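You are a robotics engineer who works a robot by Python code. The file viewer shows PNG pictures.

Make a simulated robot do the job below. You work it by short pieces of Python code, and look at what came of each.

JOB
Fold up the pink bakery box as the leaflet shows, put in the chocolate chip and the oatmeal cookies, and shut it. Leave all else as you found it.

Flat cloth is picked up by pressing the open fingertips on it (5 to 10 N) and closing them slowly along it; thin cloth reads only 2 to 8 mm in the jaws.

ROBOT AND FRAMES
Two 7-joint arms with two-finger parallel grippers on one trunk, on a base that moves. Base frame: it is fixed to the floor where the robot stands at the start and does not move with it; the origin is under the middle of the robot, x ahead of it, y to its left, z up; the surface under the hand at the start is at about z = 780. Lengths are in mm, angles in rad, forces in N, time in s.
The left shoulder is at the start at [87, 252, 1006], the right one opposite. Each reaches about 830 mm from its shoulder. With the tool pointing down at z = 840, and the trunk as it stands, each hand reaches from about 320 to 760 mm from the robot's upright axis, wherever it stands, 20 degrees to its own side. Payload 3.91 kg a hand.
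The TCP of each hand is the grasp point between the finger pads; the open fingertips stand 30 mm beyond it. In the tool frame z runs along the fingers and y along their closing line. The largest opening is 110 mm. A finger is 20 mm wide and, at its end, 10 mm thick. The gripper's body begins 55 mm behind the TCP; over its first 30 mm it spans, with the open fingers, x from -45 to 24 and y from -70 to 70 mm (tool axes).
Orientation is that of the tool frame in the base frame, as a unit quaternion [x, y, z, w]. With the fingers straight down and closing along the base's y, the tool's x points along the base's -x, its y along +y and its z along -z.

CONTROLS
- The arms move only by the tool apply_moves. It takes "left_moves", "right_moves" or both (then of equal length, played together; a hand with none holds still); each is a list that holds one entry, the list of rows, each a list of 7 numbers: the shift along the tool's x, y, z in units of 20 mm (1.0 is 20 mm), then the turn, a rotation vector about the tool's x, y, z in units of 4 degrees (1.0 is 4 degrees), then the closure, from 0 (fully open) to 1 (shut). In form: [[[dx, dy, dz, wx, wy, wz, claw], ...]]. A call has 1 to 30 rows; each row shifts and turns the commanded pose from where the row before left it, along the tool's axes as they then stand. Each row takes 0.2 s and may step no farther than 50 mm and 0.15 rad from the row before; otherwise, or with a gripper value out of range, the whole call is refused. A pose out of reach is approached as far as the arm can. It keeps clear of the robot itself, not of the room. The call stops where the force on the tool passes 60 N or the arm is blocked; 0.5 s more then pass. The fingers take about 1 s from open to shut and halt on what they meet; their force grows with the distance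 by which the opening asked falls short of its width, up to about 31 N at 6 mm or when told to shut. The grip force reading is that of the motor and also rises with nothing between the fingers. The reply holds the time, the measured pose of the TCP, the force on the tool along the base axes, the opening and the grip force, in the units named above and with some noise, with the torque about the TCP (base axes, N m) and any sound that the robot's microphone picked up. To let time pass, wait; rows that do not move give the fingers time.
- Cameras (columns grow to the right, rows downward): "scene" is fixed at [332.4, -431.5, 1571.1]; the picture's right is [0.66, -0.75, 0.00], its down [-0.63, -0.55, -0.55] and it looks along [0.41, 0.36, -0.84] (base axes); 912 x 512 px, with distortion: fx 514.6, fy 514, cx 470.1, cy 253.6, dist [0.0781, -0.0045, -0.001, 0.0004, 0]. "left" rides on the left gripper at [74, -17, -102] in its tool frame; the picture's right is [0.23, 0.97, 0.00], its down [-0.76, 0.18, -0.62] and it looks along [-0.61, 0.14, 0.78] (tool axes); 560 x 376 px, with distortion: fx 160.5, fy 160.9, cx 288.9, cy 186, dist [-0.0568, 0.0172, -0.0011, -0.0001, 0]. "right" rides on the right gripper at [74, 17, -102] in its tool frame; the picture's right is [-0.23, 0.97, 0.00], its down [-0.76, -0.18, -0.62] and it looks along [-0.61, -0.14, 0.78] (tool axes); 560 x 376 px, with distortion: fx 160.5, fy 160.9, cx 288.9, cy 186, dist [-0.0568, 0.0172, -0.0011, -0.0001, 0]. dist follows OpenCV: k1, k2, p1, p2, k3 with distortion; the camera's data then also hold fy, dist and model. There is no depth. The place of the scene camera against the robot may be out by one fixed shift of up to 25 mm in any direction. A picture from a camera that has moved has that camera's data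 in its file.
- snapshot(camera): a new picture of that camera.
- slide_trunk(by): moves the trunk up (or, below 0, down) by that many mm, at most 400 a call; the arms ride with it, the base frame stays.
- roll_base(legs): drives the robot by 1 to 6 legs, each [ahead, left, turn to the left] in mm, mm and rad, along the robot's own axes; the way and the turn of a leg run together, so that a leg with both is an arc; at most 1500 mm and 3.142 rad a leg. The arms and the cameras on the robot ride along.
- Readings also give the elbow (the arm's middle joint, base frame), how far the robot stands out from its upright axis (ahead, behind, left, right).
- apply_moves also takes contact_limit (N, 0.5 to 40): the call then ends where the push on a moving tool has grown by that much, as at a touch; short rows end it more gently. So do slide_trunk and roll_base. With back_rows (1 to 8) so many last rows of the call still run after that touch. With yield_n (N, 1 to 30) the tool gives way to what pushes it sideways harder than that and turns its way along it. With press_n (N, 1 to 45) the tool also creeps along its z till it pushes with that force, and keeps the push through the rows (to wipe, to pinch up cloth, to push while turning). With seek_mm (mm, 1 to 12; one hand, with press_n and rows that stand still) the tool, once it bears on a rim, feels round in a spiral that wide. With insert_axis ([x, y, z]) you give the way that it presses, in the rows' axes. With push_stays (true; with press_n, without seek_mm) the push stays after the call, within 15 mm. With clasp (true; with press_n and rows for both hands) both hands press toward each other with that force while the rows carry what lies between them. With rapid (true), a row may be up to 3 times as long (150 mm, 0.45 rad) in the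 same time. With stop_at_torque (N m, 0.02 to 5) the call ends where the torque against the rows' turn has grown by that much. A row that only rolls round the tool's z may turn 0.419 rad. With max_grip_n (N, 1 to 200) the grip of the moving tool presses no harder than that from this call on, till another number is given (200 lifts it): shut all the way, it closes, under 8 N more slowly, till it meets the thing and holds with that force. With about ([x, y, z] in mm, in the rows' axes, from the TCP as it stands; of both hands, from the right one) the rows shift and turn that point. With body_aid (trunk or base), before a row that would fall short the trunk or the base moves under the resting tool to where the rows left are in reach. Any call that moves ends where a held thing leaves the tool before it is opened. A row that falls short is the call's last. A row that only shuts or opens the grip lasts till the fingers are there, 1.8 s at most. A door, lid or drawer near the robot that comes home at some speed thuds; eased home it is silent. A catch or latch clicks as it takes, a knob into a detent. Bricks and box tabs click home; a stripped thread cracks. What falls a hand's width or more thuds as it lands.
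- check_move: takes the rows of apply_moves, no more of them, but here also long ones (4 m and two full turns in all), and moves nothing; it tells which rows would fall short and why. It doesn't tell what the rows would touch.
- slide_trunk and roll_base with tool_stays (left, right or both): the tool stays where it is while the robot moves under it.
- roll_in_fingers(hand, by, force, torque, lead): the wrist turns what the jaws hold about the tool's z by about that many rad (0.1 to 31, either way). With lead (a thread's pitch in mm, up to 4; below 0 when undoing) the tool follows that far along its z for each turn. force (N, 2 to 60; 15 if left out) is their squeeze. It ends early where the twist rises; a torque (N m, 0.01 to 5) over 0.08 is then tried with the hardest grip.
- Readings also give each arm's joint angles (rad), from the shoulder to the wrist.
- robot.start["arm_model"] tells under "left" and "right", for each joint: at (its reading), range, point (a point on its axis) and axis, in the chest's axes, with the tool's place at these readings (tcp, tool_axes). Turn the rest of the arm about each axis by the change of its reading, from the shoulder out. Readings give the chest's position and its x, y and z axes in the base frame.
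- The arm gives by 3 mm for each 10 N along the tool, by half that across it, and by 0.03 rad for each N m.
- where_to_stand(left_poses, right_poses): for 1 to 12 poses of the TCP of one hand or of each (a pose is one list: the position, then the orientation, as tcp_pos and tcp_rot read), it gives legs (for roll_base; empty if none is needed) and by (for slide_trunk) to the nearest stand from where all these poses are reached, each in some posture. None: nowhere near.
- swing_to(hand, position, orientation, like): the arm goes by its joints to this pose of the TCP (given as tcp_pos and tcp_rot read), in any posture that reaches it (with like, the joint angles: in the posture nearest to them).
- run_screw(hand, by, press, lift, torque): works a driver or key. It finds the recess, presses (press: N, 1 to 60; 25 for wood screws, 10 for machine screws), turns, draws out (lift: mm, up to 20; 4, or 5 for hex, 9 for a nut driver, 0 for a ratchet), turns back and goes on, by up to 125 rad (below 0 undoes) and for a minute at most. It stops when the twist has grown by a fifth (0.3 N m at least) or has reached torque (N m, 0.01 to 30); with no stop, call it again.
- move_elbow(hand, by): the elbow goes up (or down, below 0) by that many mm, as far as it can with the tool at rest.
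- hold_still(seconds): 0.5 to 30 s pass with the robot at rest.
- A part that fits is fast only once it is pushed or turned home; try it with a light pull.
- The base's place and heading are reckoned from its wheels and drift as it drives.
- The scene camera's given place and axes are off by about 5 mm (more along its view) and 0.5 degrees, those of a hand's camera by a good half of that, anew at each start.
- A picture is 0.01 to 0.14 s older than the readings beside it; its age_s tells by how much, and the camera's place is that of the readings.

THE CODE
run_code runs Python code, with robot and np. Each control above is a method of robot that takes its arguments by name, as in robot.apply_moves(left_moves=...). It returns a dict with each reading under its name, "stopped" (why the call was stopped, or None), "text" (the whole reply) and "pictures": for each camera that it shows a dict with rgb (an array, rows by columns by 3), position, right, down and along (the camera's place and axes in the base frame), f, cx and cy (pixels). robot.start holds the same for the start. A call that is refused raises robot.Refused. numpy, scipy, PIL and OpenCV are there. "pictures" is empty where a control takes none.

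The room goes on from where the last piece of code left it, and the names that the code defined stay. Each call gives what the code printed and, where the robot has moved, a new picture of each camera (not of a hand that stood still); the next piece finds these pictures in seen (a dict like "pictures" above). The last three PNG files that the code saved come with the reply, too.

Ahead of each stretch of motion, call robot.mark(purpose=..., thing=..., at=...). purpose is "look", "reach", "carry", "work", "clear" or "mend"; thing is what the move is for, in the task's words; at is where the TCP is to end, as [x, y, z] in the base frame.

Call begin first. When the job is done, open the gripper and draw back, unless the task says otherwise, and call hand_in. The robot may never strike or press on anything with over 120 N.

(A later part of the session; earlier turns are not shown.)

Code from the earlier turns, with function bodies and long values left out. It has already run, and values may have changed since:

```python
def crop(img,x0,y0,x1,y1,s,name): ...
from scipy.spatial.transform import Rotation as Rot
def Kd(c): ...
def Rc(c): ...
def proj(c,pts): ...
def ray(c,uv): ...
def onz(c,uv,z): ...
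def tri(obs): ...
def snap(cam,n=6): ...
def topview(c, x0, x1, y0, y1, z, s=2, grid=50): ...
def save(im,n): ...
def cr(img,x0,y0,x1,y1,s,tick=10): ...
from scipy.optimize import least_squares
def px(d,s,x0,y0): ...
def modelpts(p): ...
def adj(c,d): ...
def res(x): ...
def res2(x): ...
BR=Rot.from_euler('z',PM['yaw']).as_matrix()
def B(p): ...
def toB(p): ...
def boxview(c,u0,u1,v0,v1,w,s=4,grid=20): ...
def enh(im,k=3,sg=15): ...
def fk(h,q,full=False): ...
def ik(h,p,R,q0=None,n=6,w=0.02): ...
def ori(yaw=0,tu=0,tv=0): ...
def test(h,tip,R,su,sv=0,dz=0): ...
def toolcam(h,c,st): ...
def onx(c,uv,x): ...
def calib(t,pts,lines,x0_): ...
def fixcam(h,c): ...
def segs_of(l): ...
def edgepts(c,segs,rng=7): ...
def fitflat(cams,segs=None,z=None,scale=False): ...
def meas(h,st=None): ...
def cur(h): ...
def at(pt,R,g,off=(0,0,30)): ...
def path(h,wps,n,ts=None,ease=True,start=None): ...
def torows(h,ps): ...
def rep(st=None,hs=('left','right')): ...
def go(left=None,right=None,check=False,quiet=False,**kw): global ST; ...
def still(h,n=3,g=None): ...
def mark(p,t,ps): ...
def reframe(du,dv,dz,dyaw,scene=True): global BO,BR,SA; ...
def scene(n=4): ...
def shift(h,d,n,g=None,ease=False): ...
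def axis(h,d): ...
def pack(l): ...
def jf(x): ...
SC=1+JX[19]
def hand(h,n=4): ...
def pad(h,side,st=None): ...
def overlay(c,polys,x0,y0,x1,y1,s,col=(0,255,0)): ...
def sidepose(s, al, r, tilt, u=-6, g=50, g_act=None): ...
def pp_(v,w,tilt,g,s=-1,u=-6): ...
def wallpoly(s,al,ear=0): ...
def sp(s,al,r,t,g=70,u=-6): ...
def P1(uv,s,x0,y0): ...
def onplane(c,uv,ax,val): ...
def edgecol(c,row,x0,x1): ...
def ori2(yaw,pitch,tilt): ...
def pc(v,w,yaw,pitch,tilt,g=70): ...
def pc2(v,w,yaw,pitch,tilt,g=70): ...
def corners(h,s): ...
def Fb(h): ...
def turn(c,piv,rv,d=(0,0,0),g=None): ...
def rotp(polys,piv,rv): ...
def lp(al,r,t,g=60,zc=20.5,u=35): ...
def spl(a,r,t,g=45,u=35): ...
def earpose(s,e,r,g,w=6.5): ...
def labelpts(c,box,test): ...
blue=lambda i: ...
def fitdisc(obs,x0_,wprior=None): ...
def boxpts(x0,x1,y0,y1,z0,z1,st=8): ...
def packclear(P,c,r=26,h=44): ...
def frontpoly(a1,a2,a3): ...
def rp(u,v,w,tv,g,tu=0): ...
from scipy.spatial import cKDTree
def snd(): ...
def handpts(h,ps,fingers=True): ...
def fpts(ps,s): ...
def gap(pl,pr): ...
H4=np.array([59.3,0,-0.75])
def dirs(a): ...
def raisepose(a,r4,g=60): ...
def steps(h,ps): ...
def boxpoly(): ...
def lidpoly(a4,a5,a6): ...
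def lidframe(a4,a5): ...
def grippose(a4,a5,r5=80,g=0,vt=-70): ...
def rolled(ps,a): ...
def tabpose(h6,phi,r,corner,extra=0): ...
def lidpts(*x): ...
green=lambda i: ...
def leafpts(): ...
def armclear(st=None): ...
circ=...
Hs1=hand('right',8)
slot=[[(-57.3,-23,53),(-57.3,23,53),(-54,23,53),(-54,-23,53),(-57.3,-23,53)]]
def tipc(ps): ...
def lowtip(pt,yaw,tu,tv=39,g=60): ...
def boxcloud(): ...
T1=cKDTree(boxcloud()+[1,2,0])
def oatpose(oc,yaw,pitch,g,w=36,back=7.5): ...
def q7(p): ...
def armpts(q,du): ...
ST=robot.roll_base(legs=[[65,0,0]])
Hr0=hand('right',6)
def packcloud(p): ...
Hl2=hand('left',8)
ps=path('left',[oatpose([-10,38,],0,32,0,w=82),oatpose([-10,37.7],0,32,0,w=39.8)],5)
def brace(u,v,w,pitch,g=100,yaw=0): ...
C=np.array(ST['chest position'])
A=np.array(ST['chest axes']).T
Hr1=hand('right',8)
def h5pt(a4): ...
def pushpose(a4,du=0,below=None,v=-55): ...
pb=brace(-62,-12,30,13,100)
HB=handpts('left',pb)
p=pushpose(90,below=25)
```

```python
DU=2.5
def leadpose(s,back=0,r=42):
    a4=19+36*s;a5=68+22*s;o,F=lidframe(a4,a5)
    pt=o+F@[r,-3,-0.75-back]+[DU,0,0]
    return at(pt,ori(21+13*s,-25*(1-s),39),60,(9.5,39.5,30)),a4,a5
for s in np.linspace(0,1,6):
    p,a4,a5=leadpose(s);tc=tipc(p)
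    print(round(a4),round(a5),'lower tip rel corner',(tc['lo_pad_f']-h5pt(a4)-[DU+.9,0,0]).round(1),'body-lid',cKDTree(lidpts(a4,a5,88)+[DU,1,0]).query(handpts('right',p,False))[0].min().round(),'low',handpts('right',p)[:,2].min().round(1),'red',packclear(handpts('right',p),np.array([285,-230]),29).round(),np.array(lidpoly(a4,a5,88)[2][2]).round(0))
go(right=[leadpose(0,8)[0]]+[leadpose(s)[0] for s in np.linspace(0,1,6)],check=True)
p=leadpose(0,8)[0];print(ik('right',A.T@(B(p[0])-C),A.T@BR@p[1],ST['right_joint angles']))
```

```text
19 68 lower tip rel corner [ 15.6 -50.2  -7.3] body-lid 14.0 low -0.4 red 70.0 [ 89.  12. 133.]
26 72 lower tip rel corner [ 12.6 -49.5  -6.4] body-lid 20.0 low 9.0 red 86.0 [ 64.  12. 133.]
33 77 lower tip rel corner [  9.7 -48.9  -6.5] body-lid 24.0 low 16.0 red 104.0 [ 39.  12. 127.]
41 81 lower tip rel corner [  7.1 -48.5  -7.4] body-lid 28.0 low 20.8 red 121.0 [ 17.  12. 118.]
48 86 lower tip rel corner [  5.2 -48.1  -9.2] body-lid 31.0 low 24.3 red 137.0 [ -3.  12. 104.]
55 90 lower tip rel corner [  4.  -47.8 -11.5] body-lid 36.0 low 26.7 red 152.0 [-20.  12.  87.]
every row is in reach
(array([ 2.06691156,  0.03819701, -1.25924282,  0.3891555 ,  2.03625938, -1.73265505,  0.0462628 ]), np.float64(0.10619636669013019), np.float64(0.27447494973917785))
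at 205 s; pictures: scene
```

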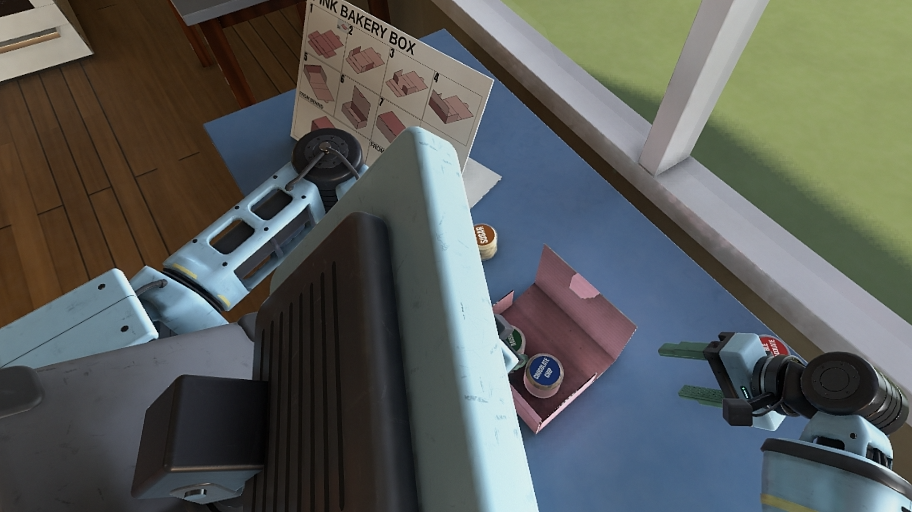

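```python
def leadpose(s,back=0,r=45):
    a4=19+36*s;a5=68+22*s;o,F=lidframe(a4,a5)
    pt=o+F@[r,-3,-0.75-back]+[DU,0,0]
    return at(pt,ori(23+11*s,-22*(1-s),39),60,(9.5,39.5,30)),a4,a5
p0=leadpose(0,5)[0];p0=(p0[0]+[0,0,1.5],p0[1],60)
cr_=cur('right');cr_=(cr_[0],cr_[1],60)
pr=[cr_]*2+path('right',[(cr_[0]*0.62+p0[0]*0.38+[7,0,3],ori(6,-19,39),60),p0],13)
c=cur('left');c1=(c[0]+[0,1.2,-0.6],c[1],65)
pb=brace(-63.5,-12,30,13,100)
pl=[(c1[0],c1[1],0),c1,c1]+path('left',[(c1[0]+[-3,0,46],c[1],65),(c1[0]+[-22,-12,62],ori2(0,27,0),76),brace(-68,-6,62,17,95),pb],12,start=c1)
print(steps('left',pl),steps('right',pr))
T2=cKDTree(lidpts(19,68,88)+[3,1,0]);T1=cKDTree(boxcloud())
r1=[(round(T2.query(handpts('right',p))[0].min()),round(handpts('right',p)[:,2].min())) for p in pr];print(r1)
r2=[(round(T1.query(handpts('left',p))[0].min()),round(packclear(handpts('left',p),np.array([-10,38]),28.5,46)),round(packclear(handpts('left',p),np.array([6,-38]),28.5,46))) for p in pl[1:]];print(r2)
t=go(pl,pr,check=True)
if t.startswith('every') and np.min(r1)>=4 and np.min(r2)>=2:
    mark('clear','oatmeal cookies',pl[:7]);go(pl[:3],quiet=True)
    mark('reach','bakery box lid',pr);pr=path('right',[(cr_[0]*0.62+p0[0]*0.38+[7,0,3],ori(6,-19,39),60),p0],12);go(pl[3:],pr)
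```

```text
(np.float64(22.8), np.float64(0.057)) (np.float64(14.1), np.float64(0.048))
[(37, 40), (37, 40), (33, 39), (28, 38), (22, 36), (18, 34), (18, 31), (17, 28), (15, 24), (13, 20), (11, 16), (10, 13), (7, 10), (6, 7), (5, 6)]
[(2, 3, 3), (2, 3, 3), (2, 3, 4), (2, 3, 6), (7, 3, 7), (7, 9, 14), (17, 22, 24), (18, 26, 31), (14, 29, 36), (15, 32, 45), (11, 33, 49), (8, 29, 48), (6, 27, 47), (3, 25, 45)]
every row is in reach
t 209.7 stopped: None ["left joints allow a turn about the tool's z of: [4.712, -1.222]", "right joints allow a turn about the tool's z of: [2.967, -3.142]"]
  left tip [-73.5 -12.4  27.9] err [-0.9 -0.4 -0. ] [ 0.    -0.007 -0.   ] F [-0.5 -0.6 -0.9] T [-0.01 -0.    0.  ] g 99.1 0.2
  right tip [139.1 -24.8  35.7] err [-0.5  0.7  1.2] [-0.003  0.002 -0.002] F [ 0.1 -0.2 -0.1] T [-0.01  0.01 -0.01] g 61.3 0.0
at 210 s; pictures: scene, right, left
```

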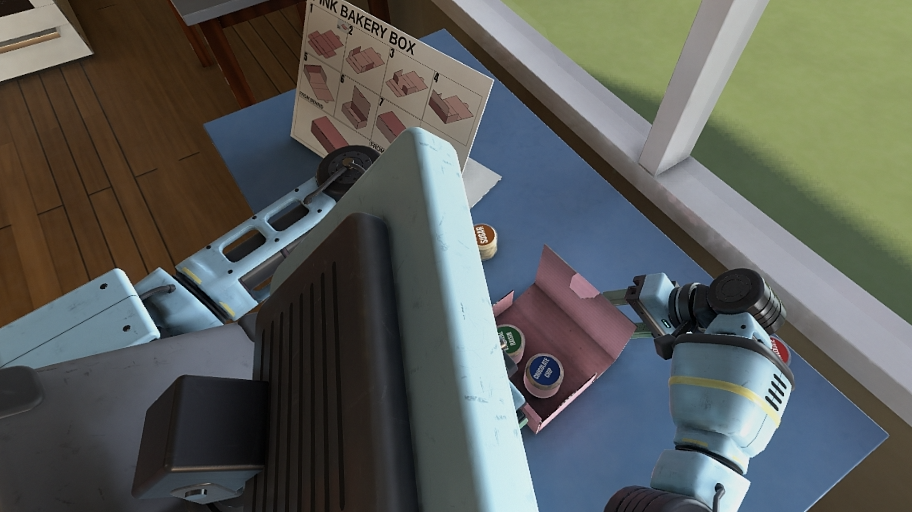

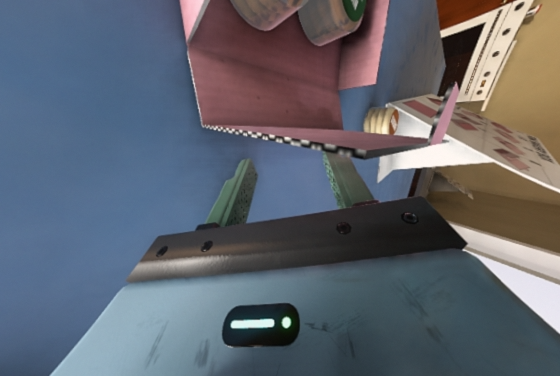

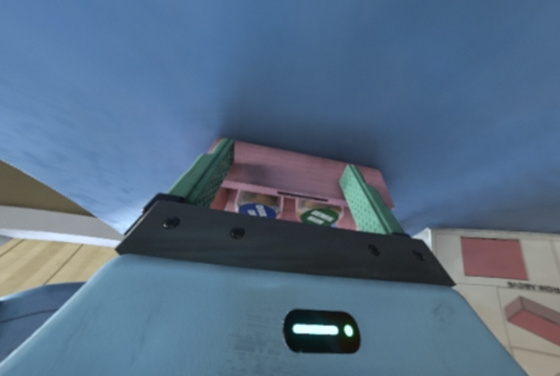

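```python
Hl4=hand('left',10);Hr4=hand('right',8)
save(overlay(Hl4,boxpoly()+slot,190,120,410,240,5),'o.png')
sh=lambda L,d:[[np.array(p,float)+d for p in l] for l in L]
save(overlay(Hr4,sh(boxpoly()+lidpoly(19,68,88),[DU,1,0]),160,0,480,200,3),'o2.png')
save(cr(Hl4['rgb'],262,172,342,222,14),'o3.png')
```

```text
at 210 s; pictures: o.png, o2.png, o3.png
```

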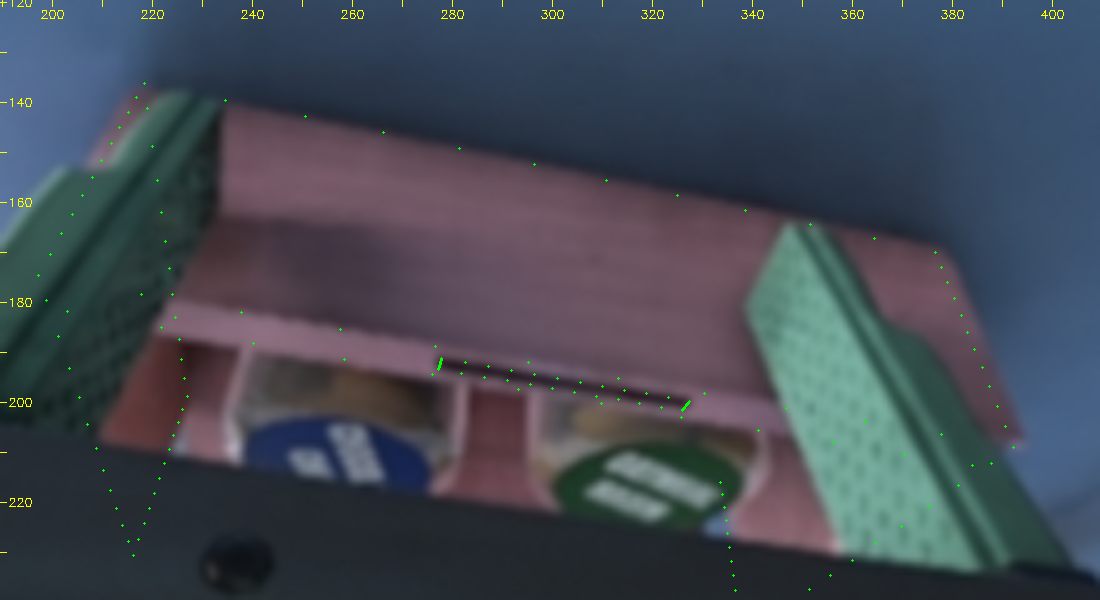

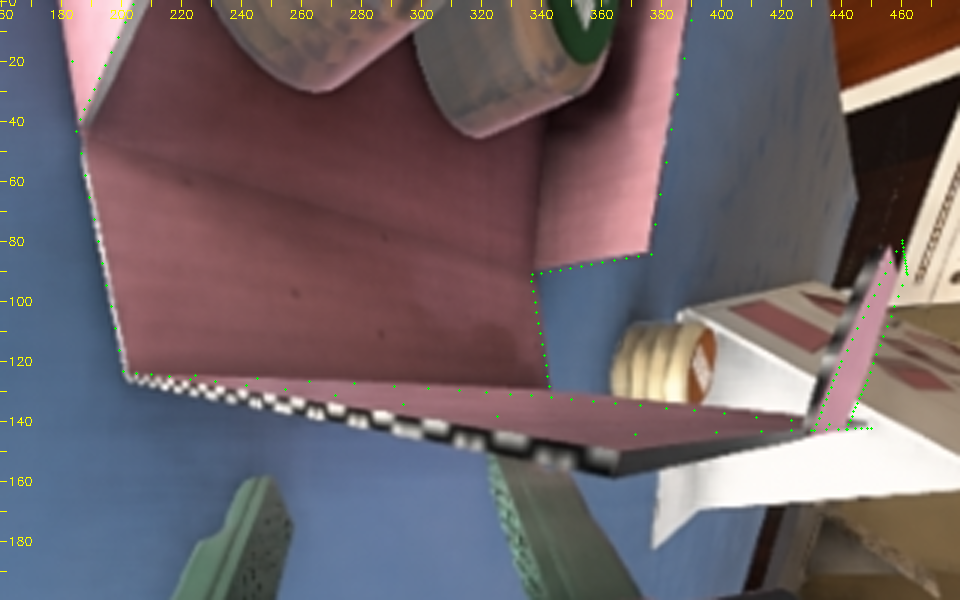

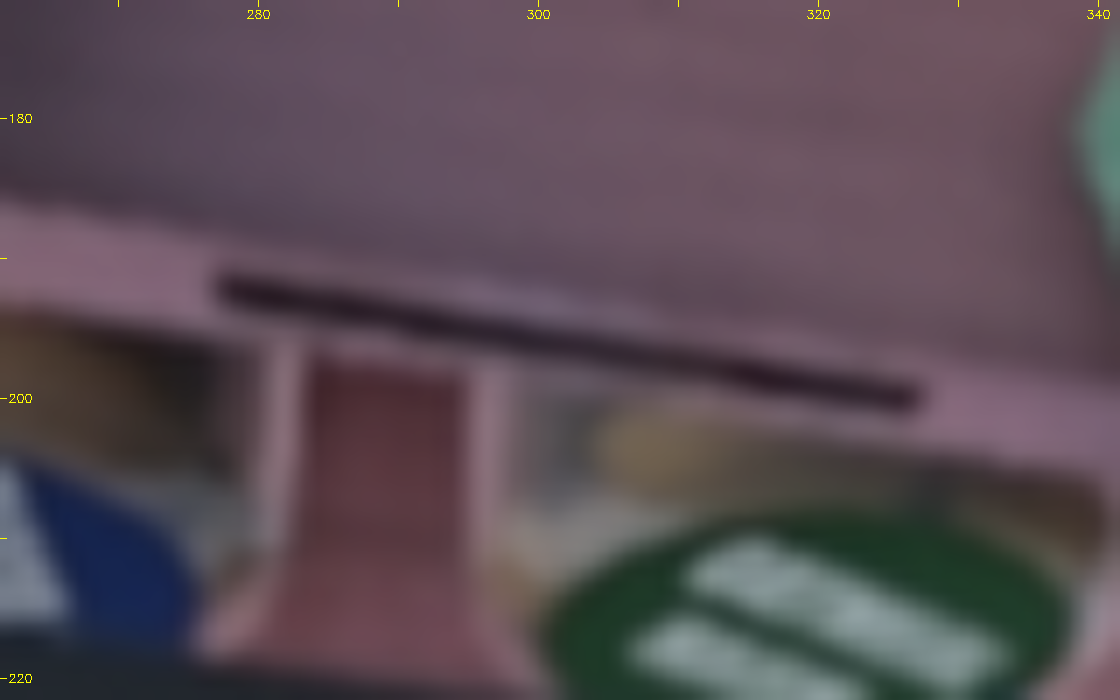

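```python
pr=[]
for s in (0,.08,.2,.35,.5,.65,.8,.92,1):
    p=leadpose(s)[0];pr.append((p[0]+[0,0,1.5*(1-s)],p[1],60))
pl=shift('left',[3,0,0],3);pl+=[pl[-1]]*(len(pr)-3)
print(steps('right',pr))
mark('work','bakery box lid',pr);go(pl,pr)
Hr5=hand('right',8);S5=scene(6)
save(overlay(Hr5,sh(boxpoly()+lidpoly(55,90,88),[DU,1,0]),60,0,500,240,2.5) if False else overlay(Hr5,sh(boxpoly()+lidpoly(55,90,88),[DU,1,0]),100,0,460,240,3),'o2.png')
save(overlay(S5,sh(boxpoly()+lidpoly(55,90,88),[0,1.5,0]),440,230,660,450,5),'o.png')
```

```text
(np.float64(10.0), np.float64(0.071))
t 212.1 stopped: None ["left joints allow a turn about the tool's z of: [4.712, -1.222]", "right joints allow a turn about the tool's z of: [2.618, -3.316]"]
  left tip [-70.2 -13.3  28. ] err [-0.5 -1.3  0.1] [ 0.    -0.003 -0.002] F [-1.4  0.4 -0.6] T [-0.04  0.03 -0.03] g 99.1 0.1
  right tip [ 84.8 -24.9  53.2] err [-1.6 -0.6  0.4] [ 0.002 -0.001 -0.002] F [ 1.6 -0.4  0.4] T [-0.   -0.09 -0.01] g 61.4 0.5
at 212 s; pictures: scene, right, o2.png, o.png
```

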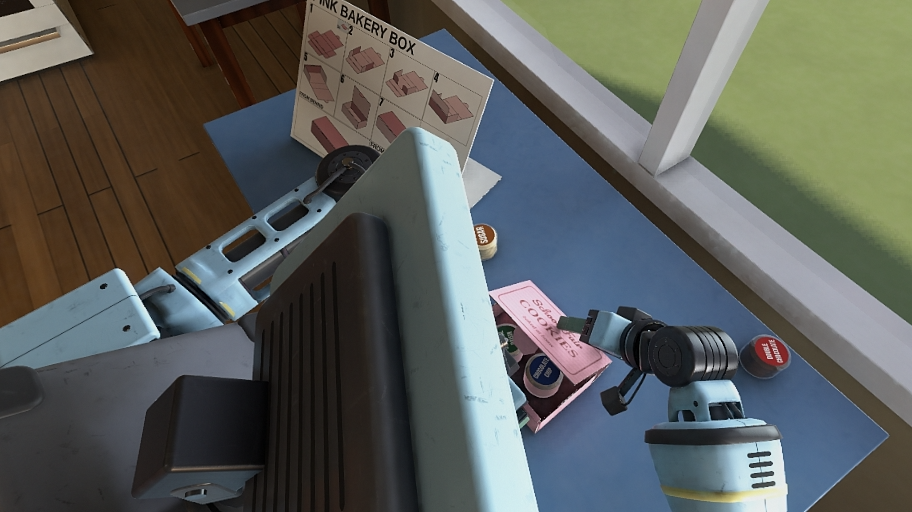

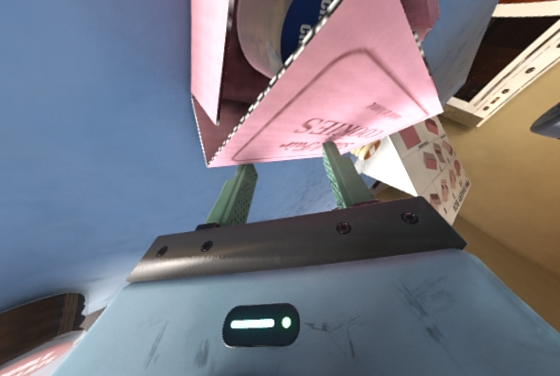

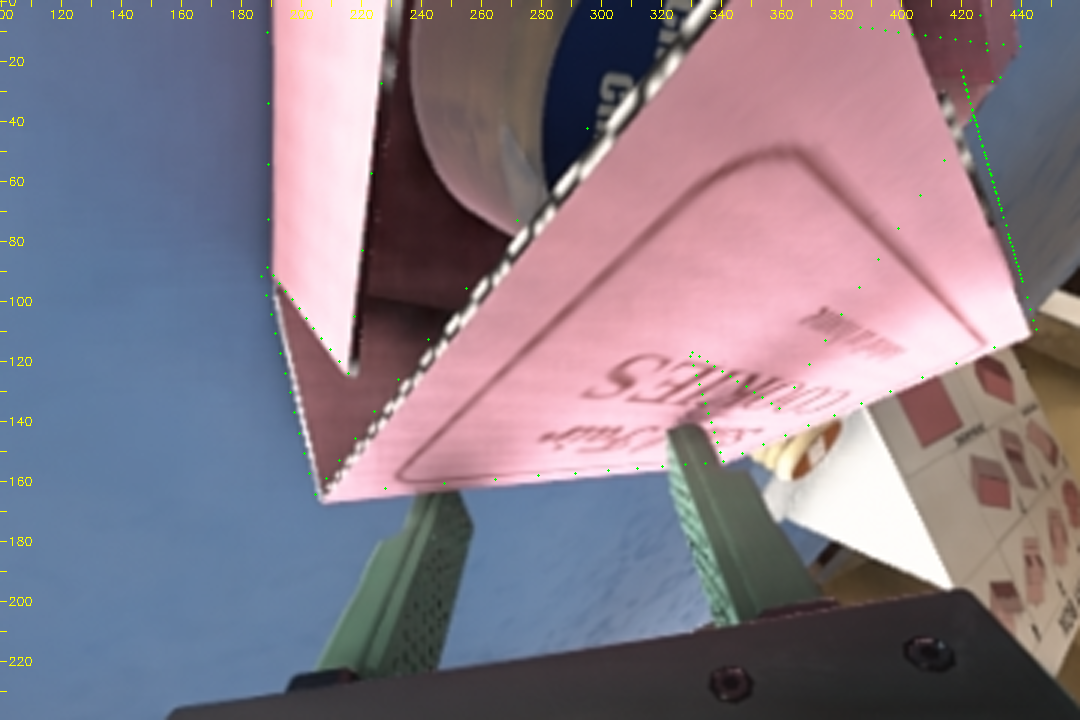

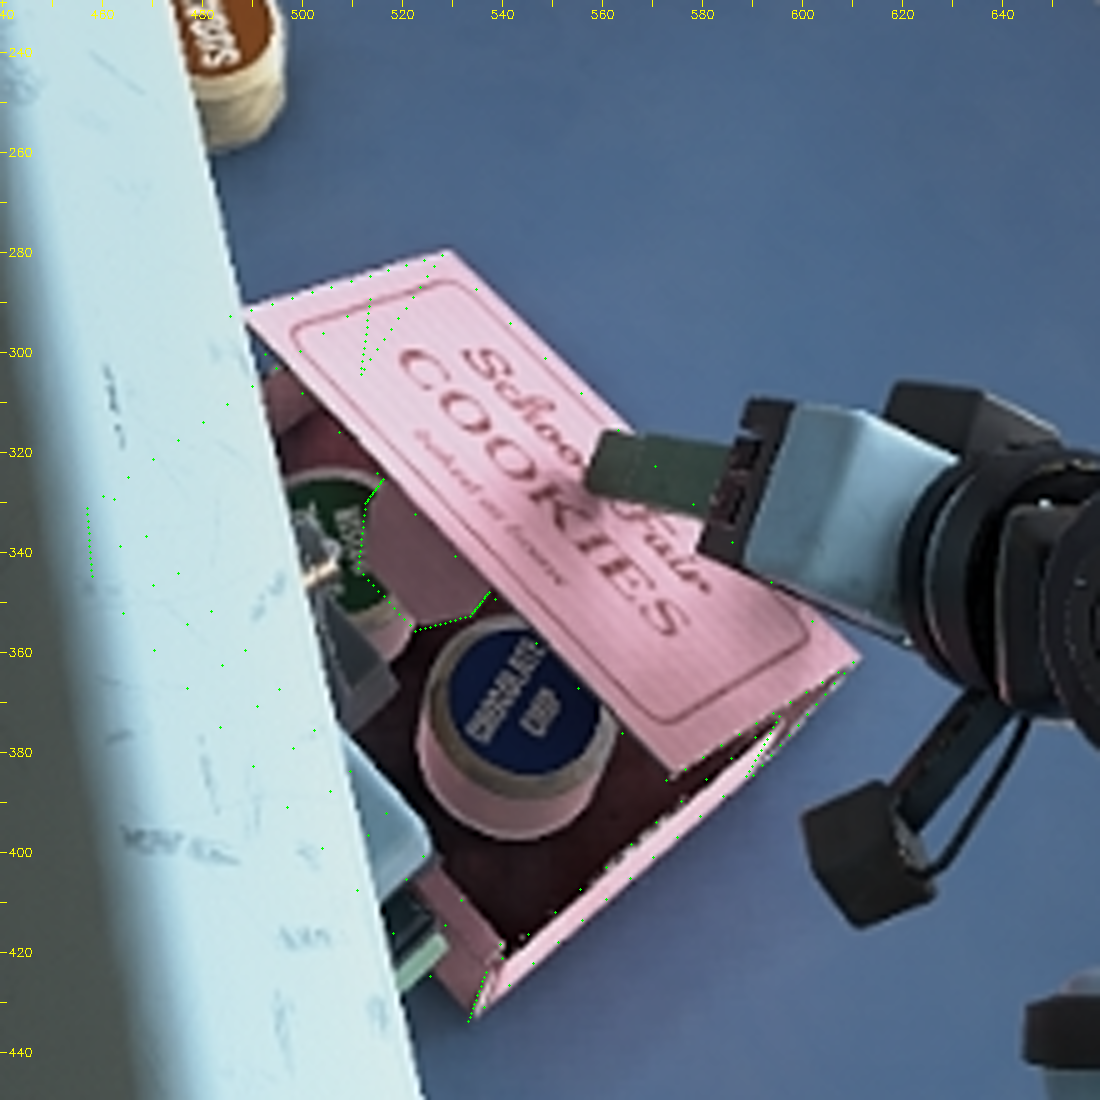

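```python
print(tipc(cur('right')))
def push2(a4,below,yaw,du=DU+1.5,v=-51):
    c_=h5pt(a4);return lowtip([c_[0]+0.9+du,v,c_[2]-below],yaw,0)
pr=[push2(a,b,y) for a,b,y in [(59,9.5,34.5),(64,9.5,36),(70,9.5,38),(76,9.7,40),(81,10,41.5),(84,10,42)]]
print(steps('right',pr),gap([cur('left')]*6,pr))
go(right=pr)
def look(a4,a5,a6=88,dl=(0,0,0),dr=(DU,1,0)):
    global HL,HR,SC
    HL=hand('left',10);HR=hand('right',8);SC=scene(8)
    save(overlay(HR,sh(boxpoly()+lidpoly(a4,a5,a6),dr),140,0,460,200,3),'r.png')
    save(overlay(SC,sh(boxpoly()+lidpoly(a4,a5,a6),[0,1.5,0]),470,270,630,450,6),'s.png')
    save(np.vstack([cr(HL['rgb'],262,182,342,228,13),overlay(HL,sh(slot+lidpoly(a4,a5,a6)[2:],dl),262,182,342,228,13)]),'l.png')
look(84,73)
```

```text
{'lo_pad_f': array([ 95.3, -47.8,  33.8]), 'lo_out_f': array([100.9, -54.2,  28.6]), 'up_pad_f': array([61.8, -9.1, 65.1]), 'up_out_f': array([56.2, -2.7, 70.3]), 'up_pad_r': array([77.5, -0.9, 71.8])}
(np.float64(6.6), np.float64(0.035)) [48, 48, 48, 42, 38, 36]
t 213.6 stopped: None ["right joints allow a turn about the tool's z of: [2.618, -3.316]"]
  left tip [-70.  -13.2  28.1] err [-0.3 -1.2  0.2] [ 0.001 -0.003 -0.004] F [-0.   0.2 -0.3] T [ 0.    0.04 -0.04] g 99.1 0.1
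  right tip [ 56.9 -29.3  62.6] err [-0.  -0.5  1.4] [-0.    -0.004 -0.   ] F [0.9 0.4 0. ] T [-0.02 -0.06  0.04] g 61.4 0.1
at 214 s; pictures: scene, right, r.png, s.png, l.png
```

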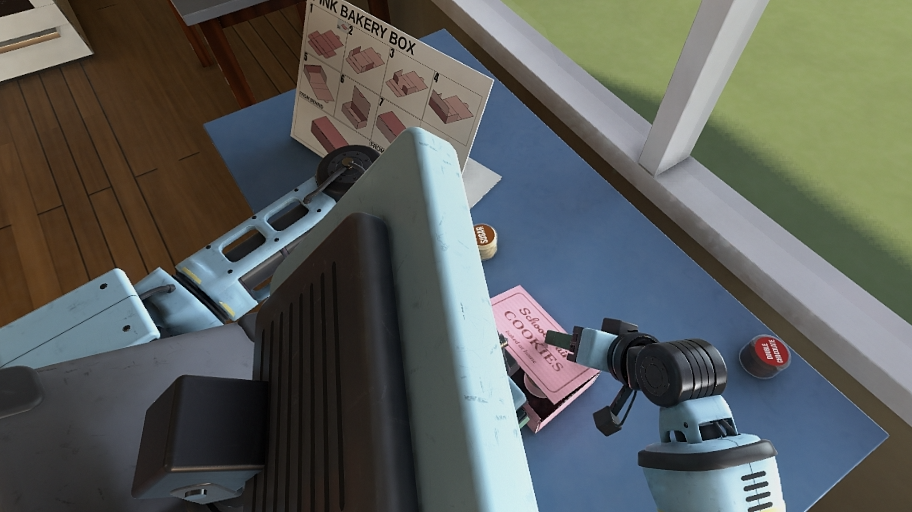

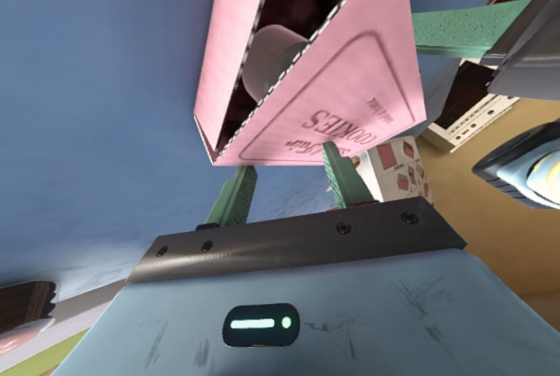

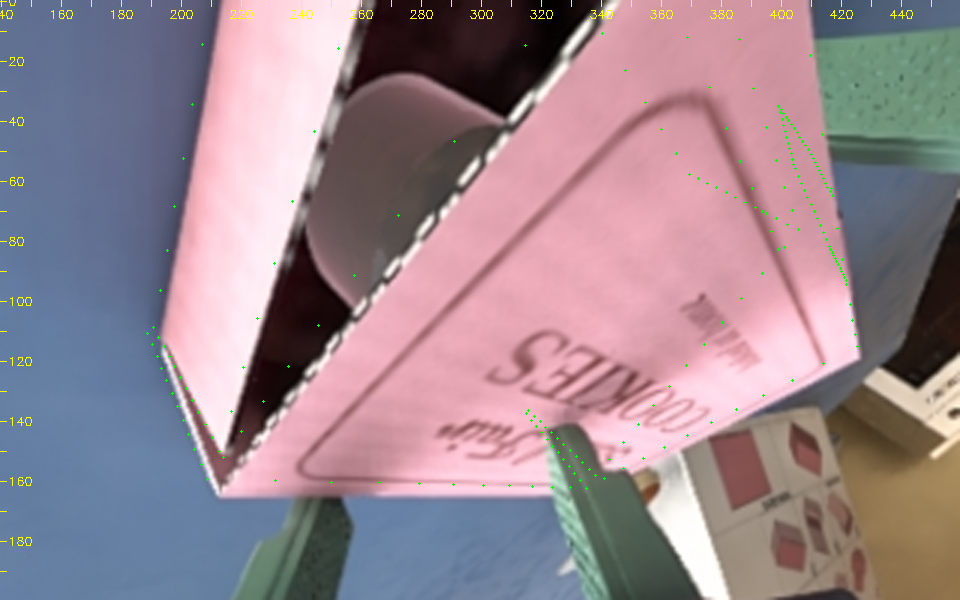

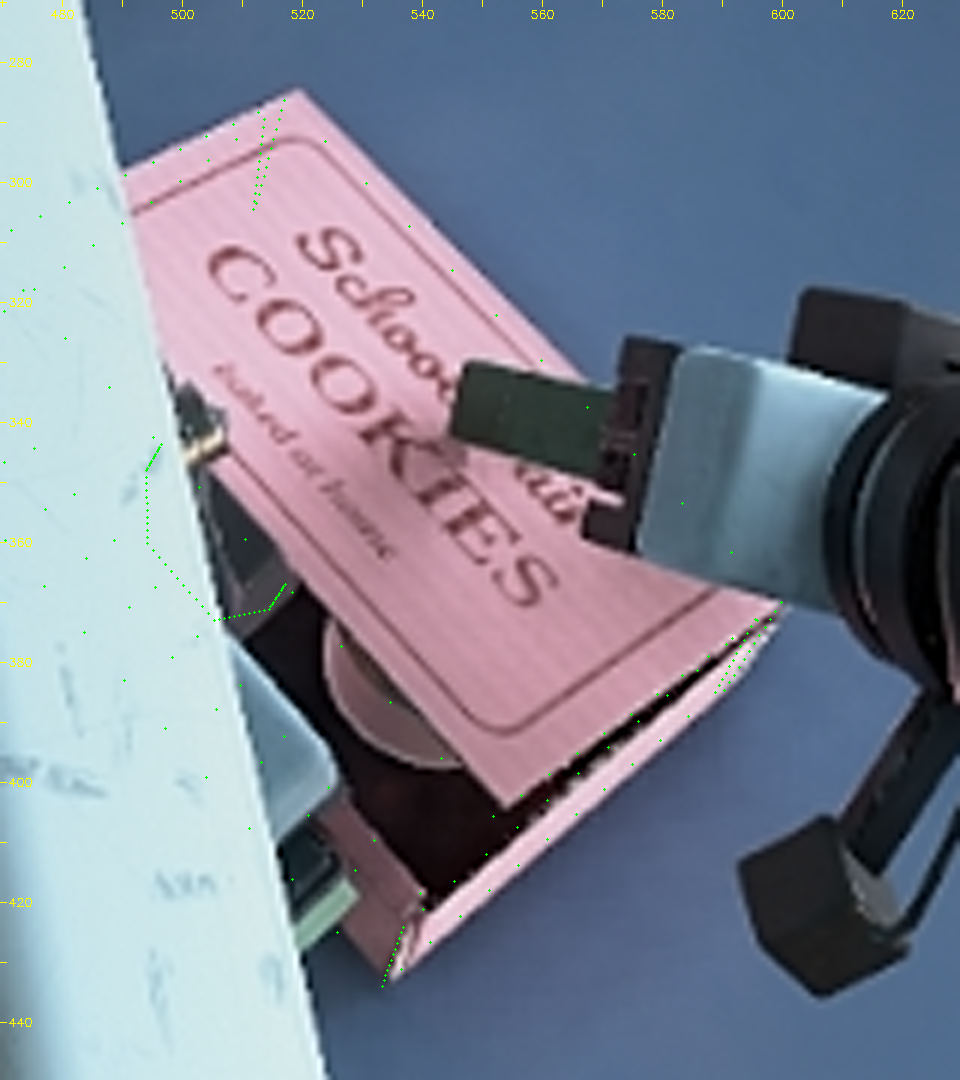

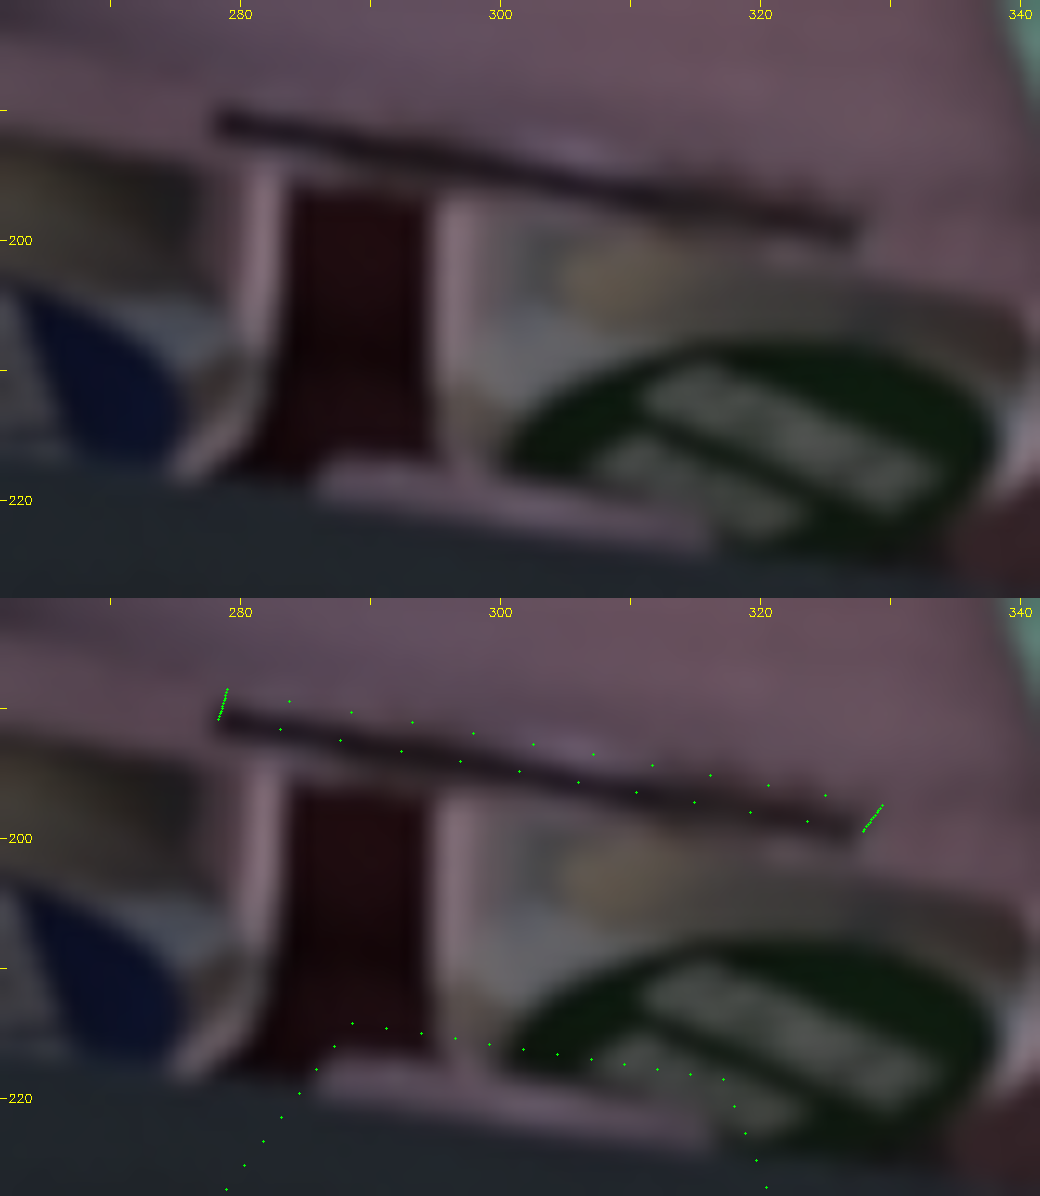

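```python
save(cr(HR['rgb'],180,100,270,175,12),'a.png')
save(cr(Hr4['rgb'],415,70,480,155,12),'b.png')
save(cr(Hr1['rgb'],420,30,480,95,14),'c.png')
```

```text
at 214 s; pictures: a.png, b.png, c.png
```

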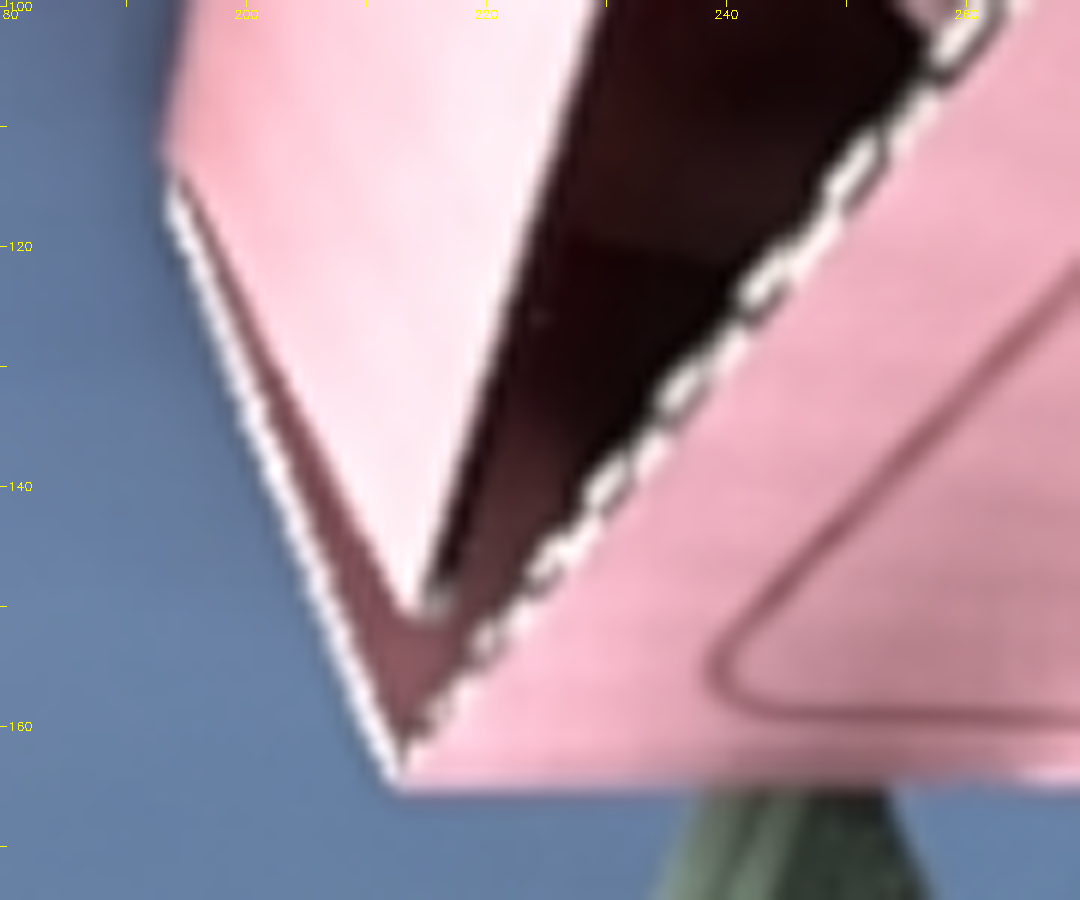

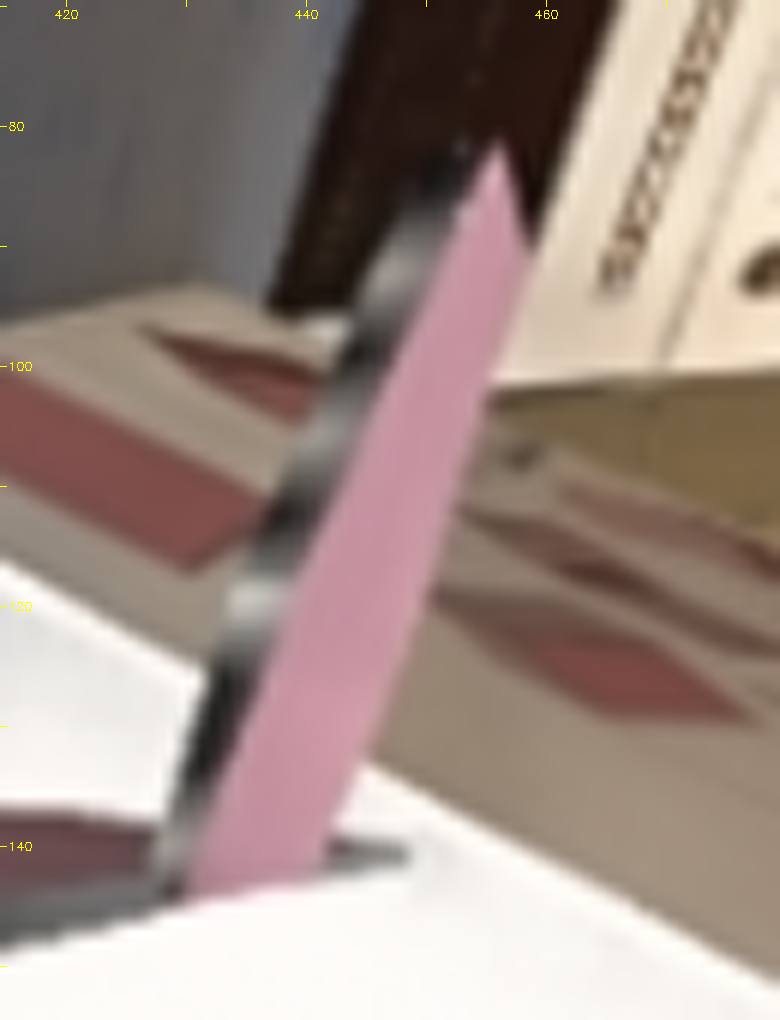

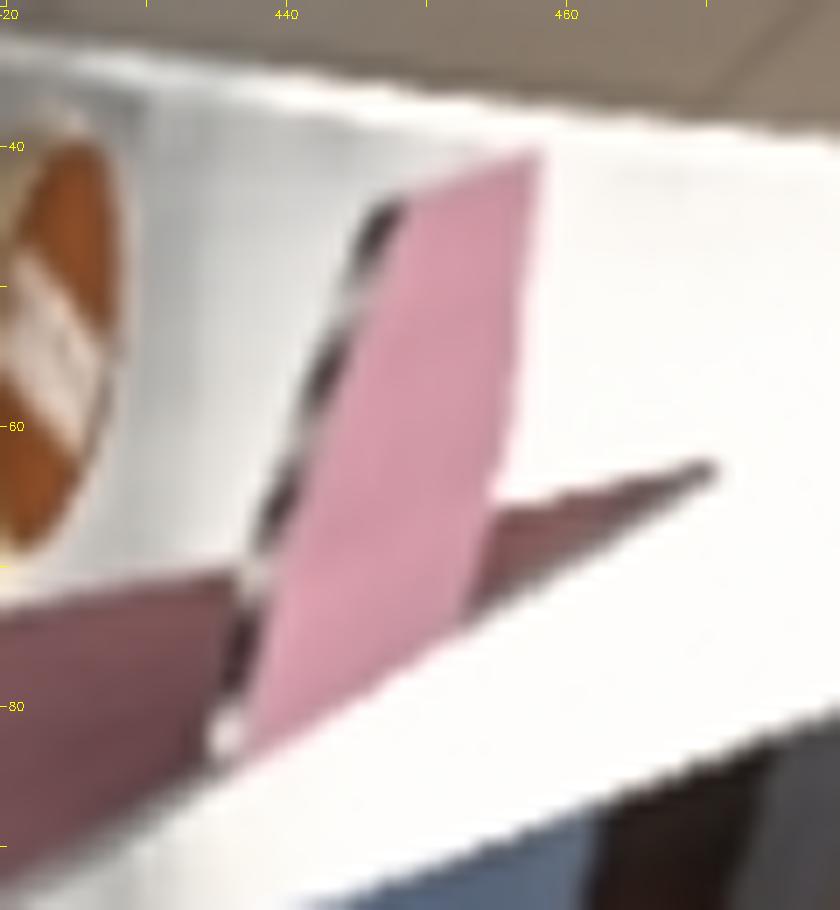

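```python
for c,uvs in ((Hr4,[(456,81),(459,91),(429.5,145),(441.5,142.8),(449,141.7),(366,158.7),(202,126.5)]),(Hr1,[(448.7,43.5),(458.3,40),(436.3,84.7),(452.7,74.2),(471,63.3),(401,106.3),(298.5,112.8)])):
    P=np.array([onplane(c,np.array([uv],float),1,v+1.5)[0] for uv,v in zip(uvs,(-12.3,12.3,-22.2,22.2,91,-91,-91))]);print(P.round(1))
    t=(P[0]+P[1]-P[2]-P[3])/2;l=P[5]-P[6];print('tab',np.hypot(t[0],t[2]).round(1),'lid',np.hypot(l[0],l[2]).round(1),'a6',np.degrees(np.arctan2(t[2],t[0])-np.arctan2(l[2],l[0])).round(1)%360)
def lidouter(a4,a5,r,v):
    o,F=lidframe(a4,a5);return o+F@[r,v,-.75]
def fitR(c,obs,x0):
    def f(x):
        Q=Rot.from_euler('z',x[3],degrees=True).as_matrix();T=lambda p:B(np.array(p,float)@Q.T+x[:3]);a4,a5=x[4:6]
        r=[]
        def pt(p,uv,w=1): r.extend((proj(c,T([p]))[0]-uv)*w)
        def ln(a,b,uv,w=1):
            q=proj(c,T(np.linspace(a,b,200)));i=min(np.linalg.norm(q-uv,axis=1).argmin(),198);d=q[i+1]-q[i];d/=np.linalg.norm(d);e=np.array(uv)-q[i];r.append((d[0]*e[1]-d[1]*e[0])*w)
        pt((x[6],-90.7,52.6),obs['swtop']);pt((x[6],-90.7,-1),obs['swbot'],.5)
        ln((50,-90.7,52.6),(-40,-90.7,52.6),obs['swtopl'],.4);ln((50,-90.7,-1.2),(-54,-90.7,-1.2),obs['swbotl'],.5)
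        pt(lidouter(a4,a5,-.6,-91),obs['h5r']);pt(lidouter(a4,a5,114,91),obs['h6l'])
        ln(lidouter(a4,a5,0,-91),lidouter(a4,a5,110,-91),obs['ledge'],.5);ln(lidouter(a4,a5,114,91),lidouter(a4,a5,114,-85),obs['fedge'],.5)
        ln(lidouter(a4,a5,-.6,-91),lidouter(a4,a5,-.6,91),obs['h5l']);r.append((x[6]-57)/1)
        return r
    s=least_squares(f,x0,diff_step=1e-3);print(s.x.round(2),np.round(s.fun,1));return s.x
X=fitR(HR,dict(swtop=(214,151.5),swbot=(193.5,113.5),swtopl=(260.5,0),swbotl=(213.3,0),h5r=(212.2,165.5),h6l=(425.7,118.7),ledge=(346,0),fedge=(409,0),h5l=(320,165)),[2.5,3,0.1,0.1,83,73,57])
def tabtip(a4,a5,a6,L=27.2):
    return H4+54.2*dirs(a4)[0]+114*dirs(a4+a5)[0]+L*dirs(a4+a5+a6)[0]
sl=onplane(HL,np.array([[278,190.8],[327.7,199.4]]),2,53);print('slot seen by left',sl.round(1))
for a6 in (86,88,90,92):
    tt=tabtip(X[4],X[5],a6);print(a6,tt.round(1),'left sees',(onplane(HL,np.array([[286.7,216.4],[316.5,221.2]]),2,tt[2]-0.3).mean(0)-sl.mean(0)).round(1))
```

```text
[[ 91.8 -10.8 131.8]
 [ 91.3  13.8 131.9]
 [120.  -20.7 130.4]
 [119.2  23.7 130.6]
 [118.5  92.5 129.8]
 [121.7 -89.5 130. ]
 [115.  -89.5  17.1]]
tab 28.1 lid 113.1 a6 90.6
[[ 91.7 -10.8 132. ]
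 [ 91.4  13.8 131.9]
 [119.4 -20.7 130.6]
 [118.2  23.7 130.7]
 [117.8  92.5 129.9]
 [120.8 -89.5 130.2]
 [113.9 -89.5  15.2]]
tab 27.3 lid 115.2 a6 90.8
[ 3.39  2.75  2.34 -0.07 82.96 73.78 56.86] [ 1.1  1.1 -0.5 -1.4 -0.6  0.7 -0.5 -0.5  0.3  0.5  0.3  0.2  0.3 -0.1]
slot seen by left [[-53.9 -23.3  53. ]
 [-54.   22.8  53. ]]
86 [-51.2   0.   73.9] left sees [ 5.4  0.1 20.6]
88 [-50.4   0.   73.5] left sees [ 6.1  0.3 20.2]
90 [-49.5   0.   73.1] left sees [ 6.9  0.5 19.8]
92 [-48.7   0.   72.7] left sees [ 7.5  0.7 19.4]
at 214 s; pictures: none, as the robot has not moved
```

```python
c=cur('right');pr=[(c[0]+np.array(d),c[1],60) for d in ([-2,0,-1.2],[-4,0,-3.2],[-5.2,0,-5.2],[-5.3,0,-6.3])]
go(right=pr)
look(88.6,77,90.7,dl=(1.7,-.3,0),dr=X[:3])
```

```text
t 214.6 stopped: None ["right joints allow a turn about the tool's z of: [2.618, -3.316]"]
  left tip [-70.  -13.3  28.1] err [-0.3 -1.3  0.2] [ 0.001 -0.003 -0.004] F [-1.5  0.3 -0.3] T [-0.01 -0.   -0.04] g 99.1 0.0
  right tip [ 51.9 -28.1  56.2] err [0.4 0.6 1.3] [ 0.    -0.002  0.002] F [ 1.3 -0.4  1.7] T [-0.   -0.03  0.01] g 61.4 0.3
at 215 s; pictures: scene, right, r.png, s.png, l.png
```

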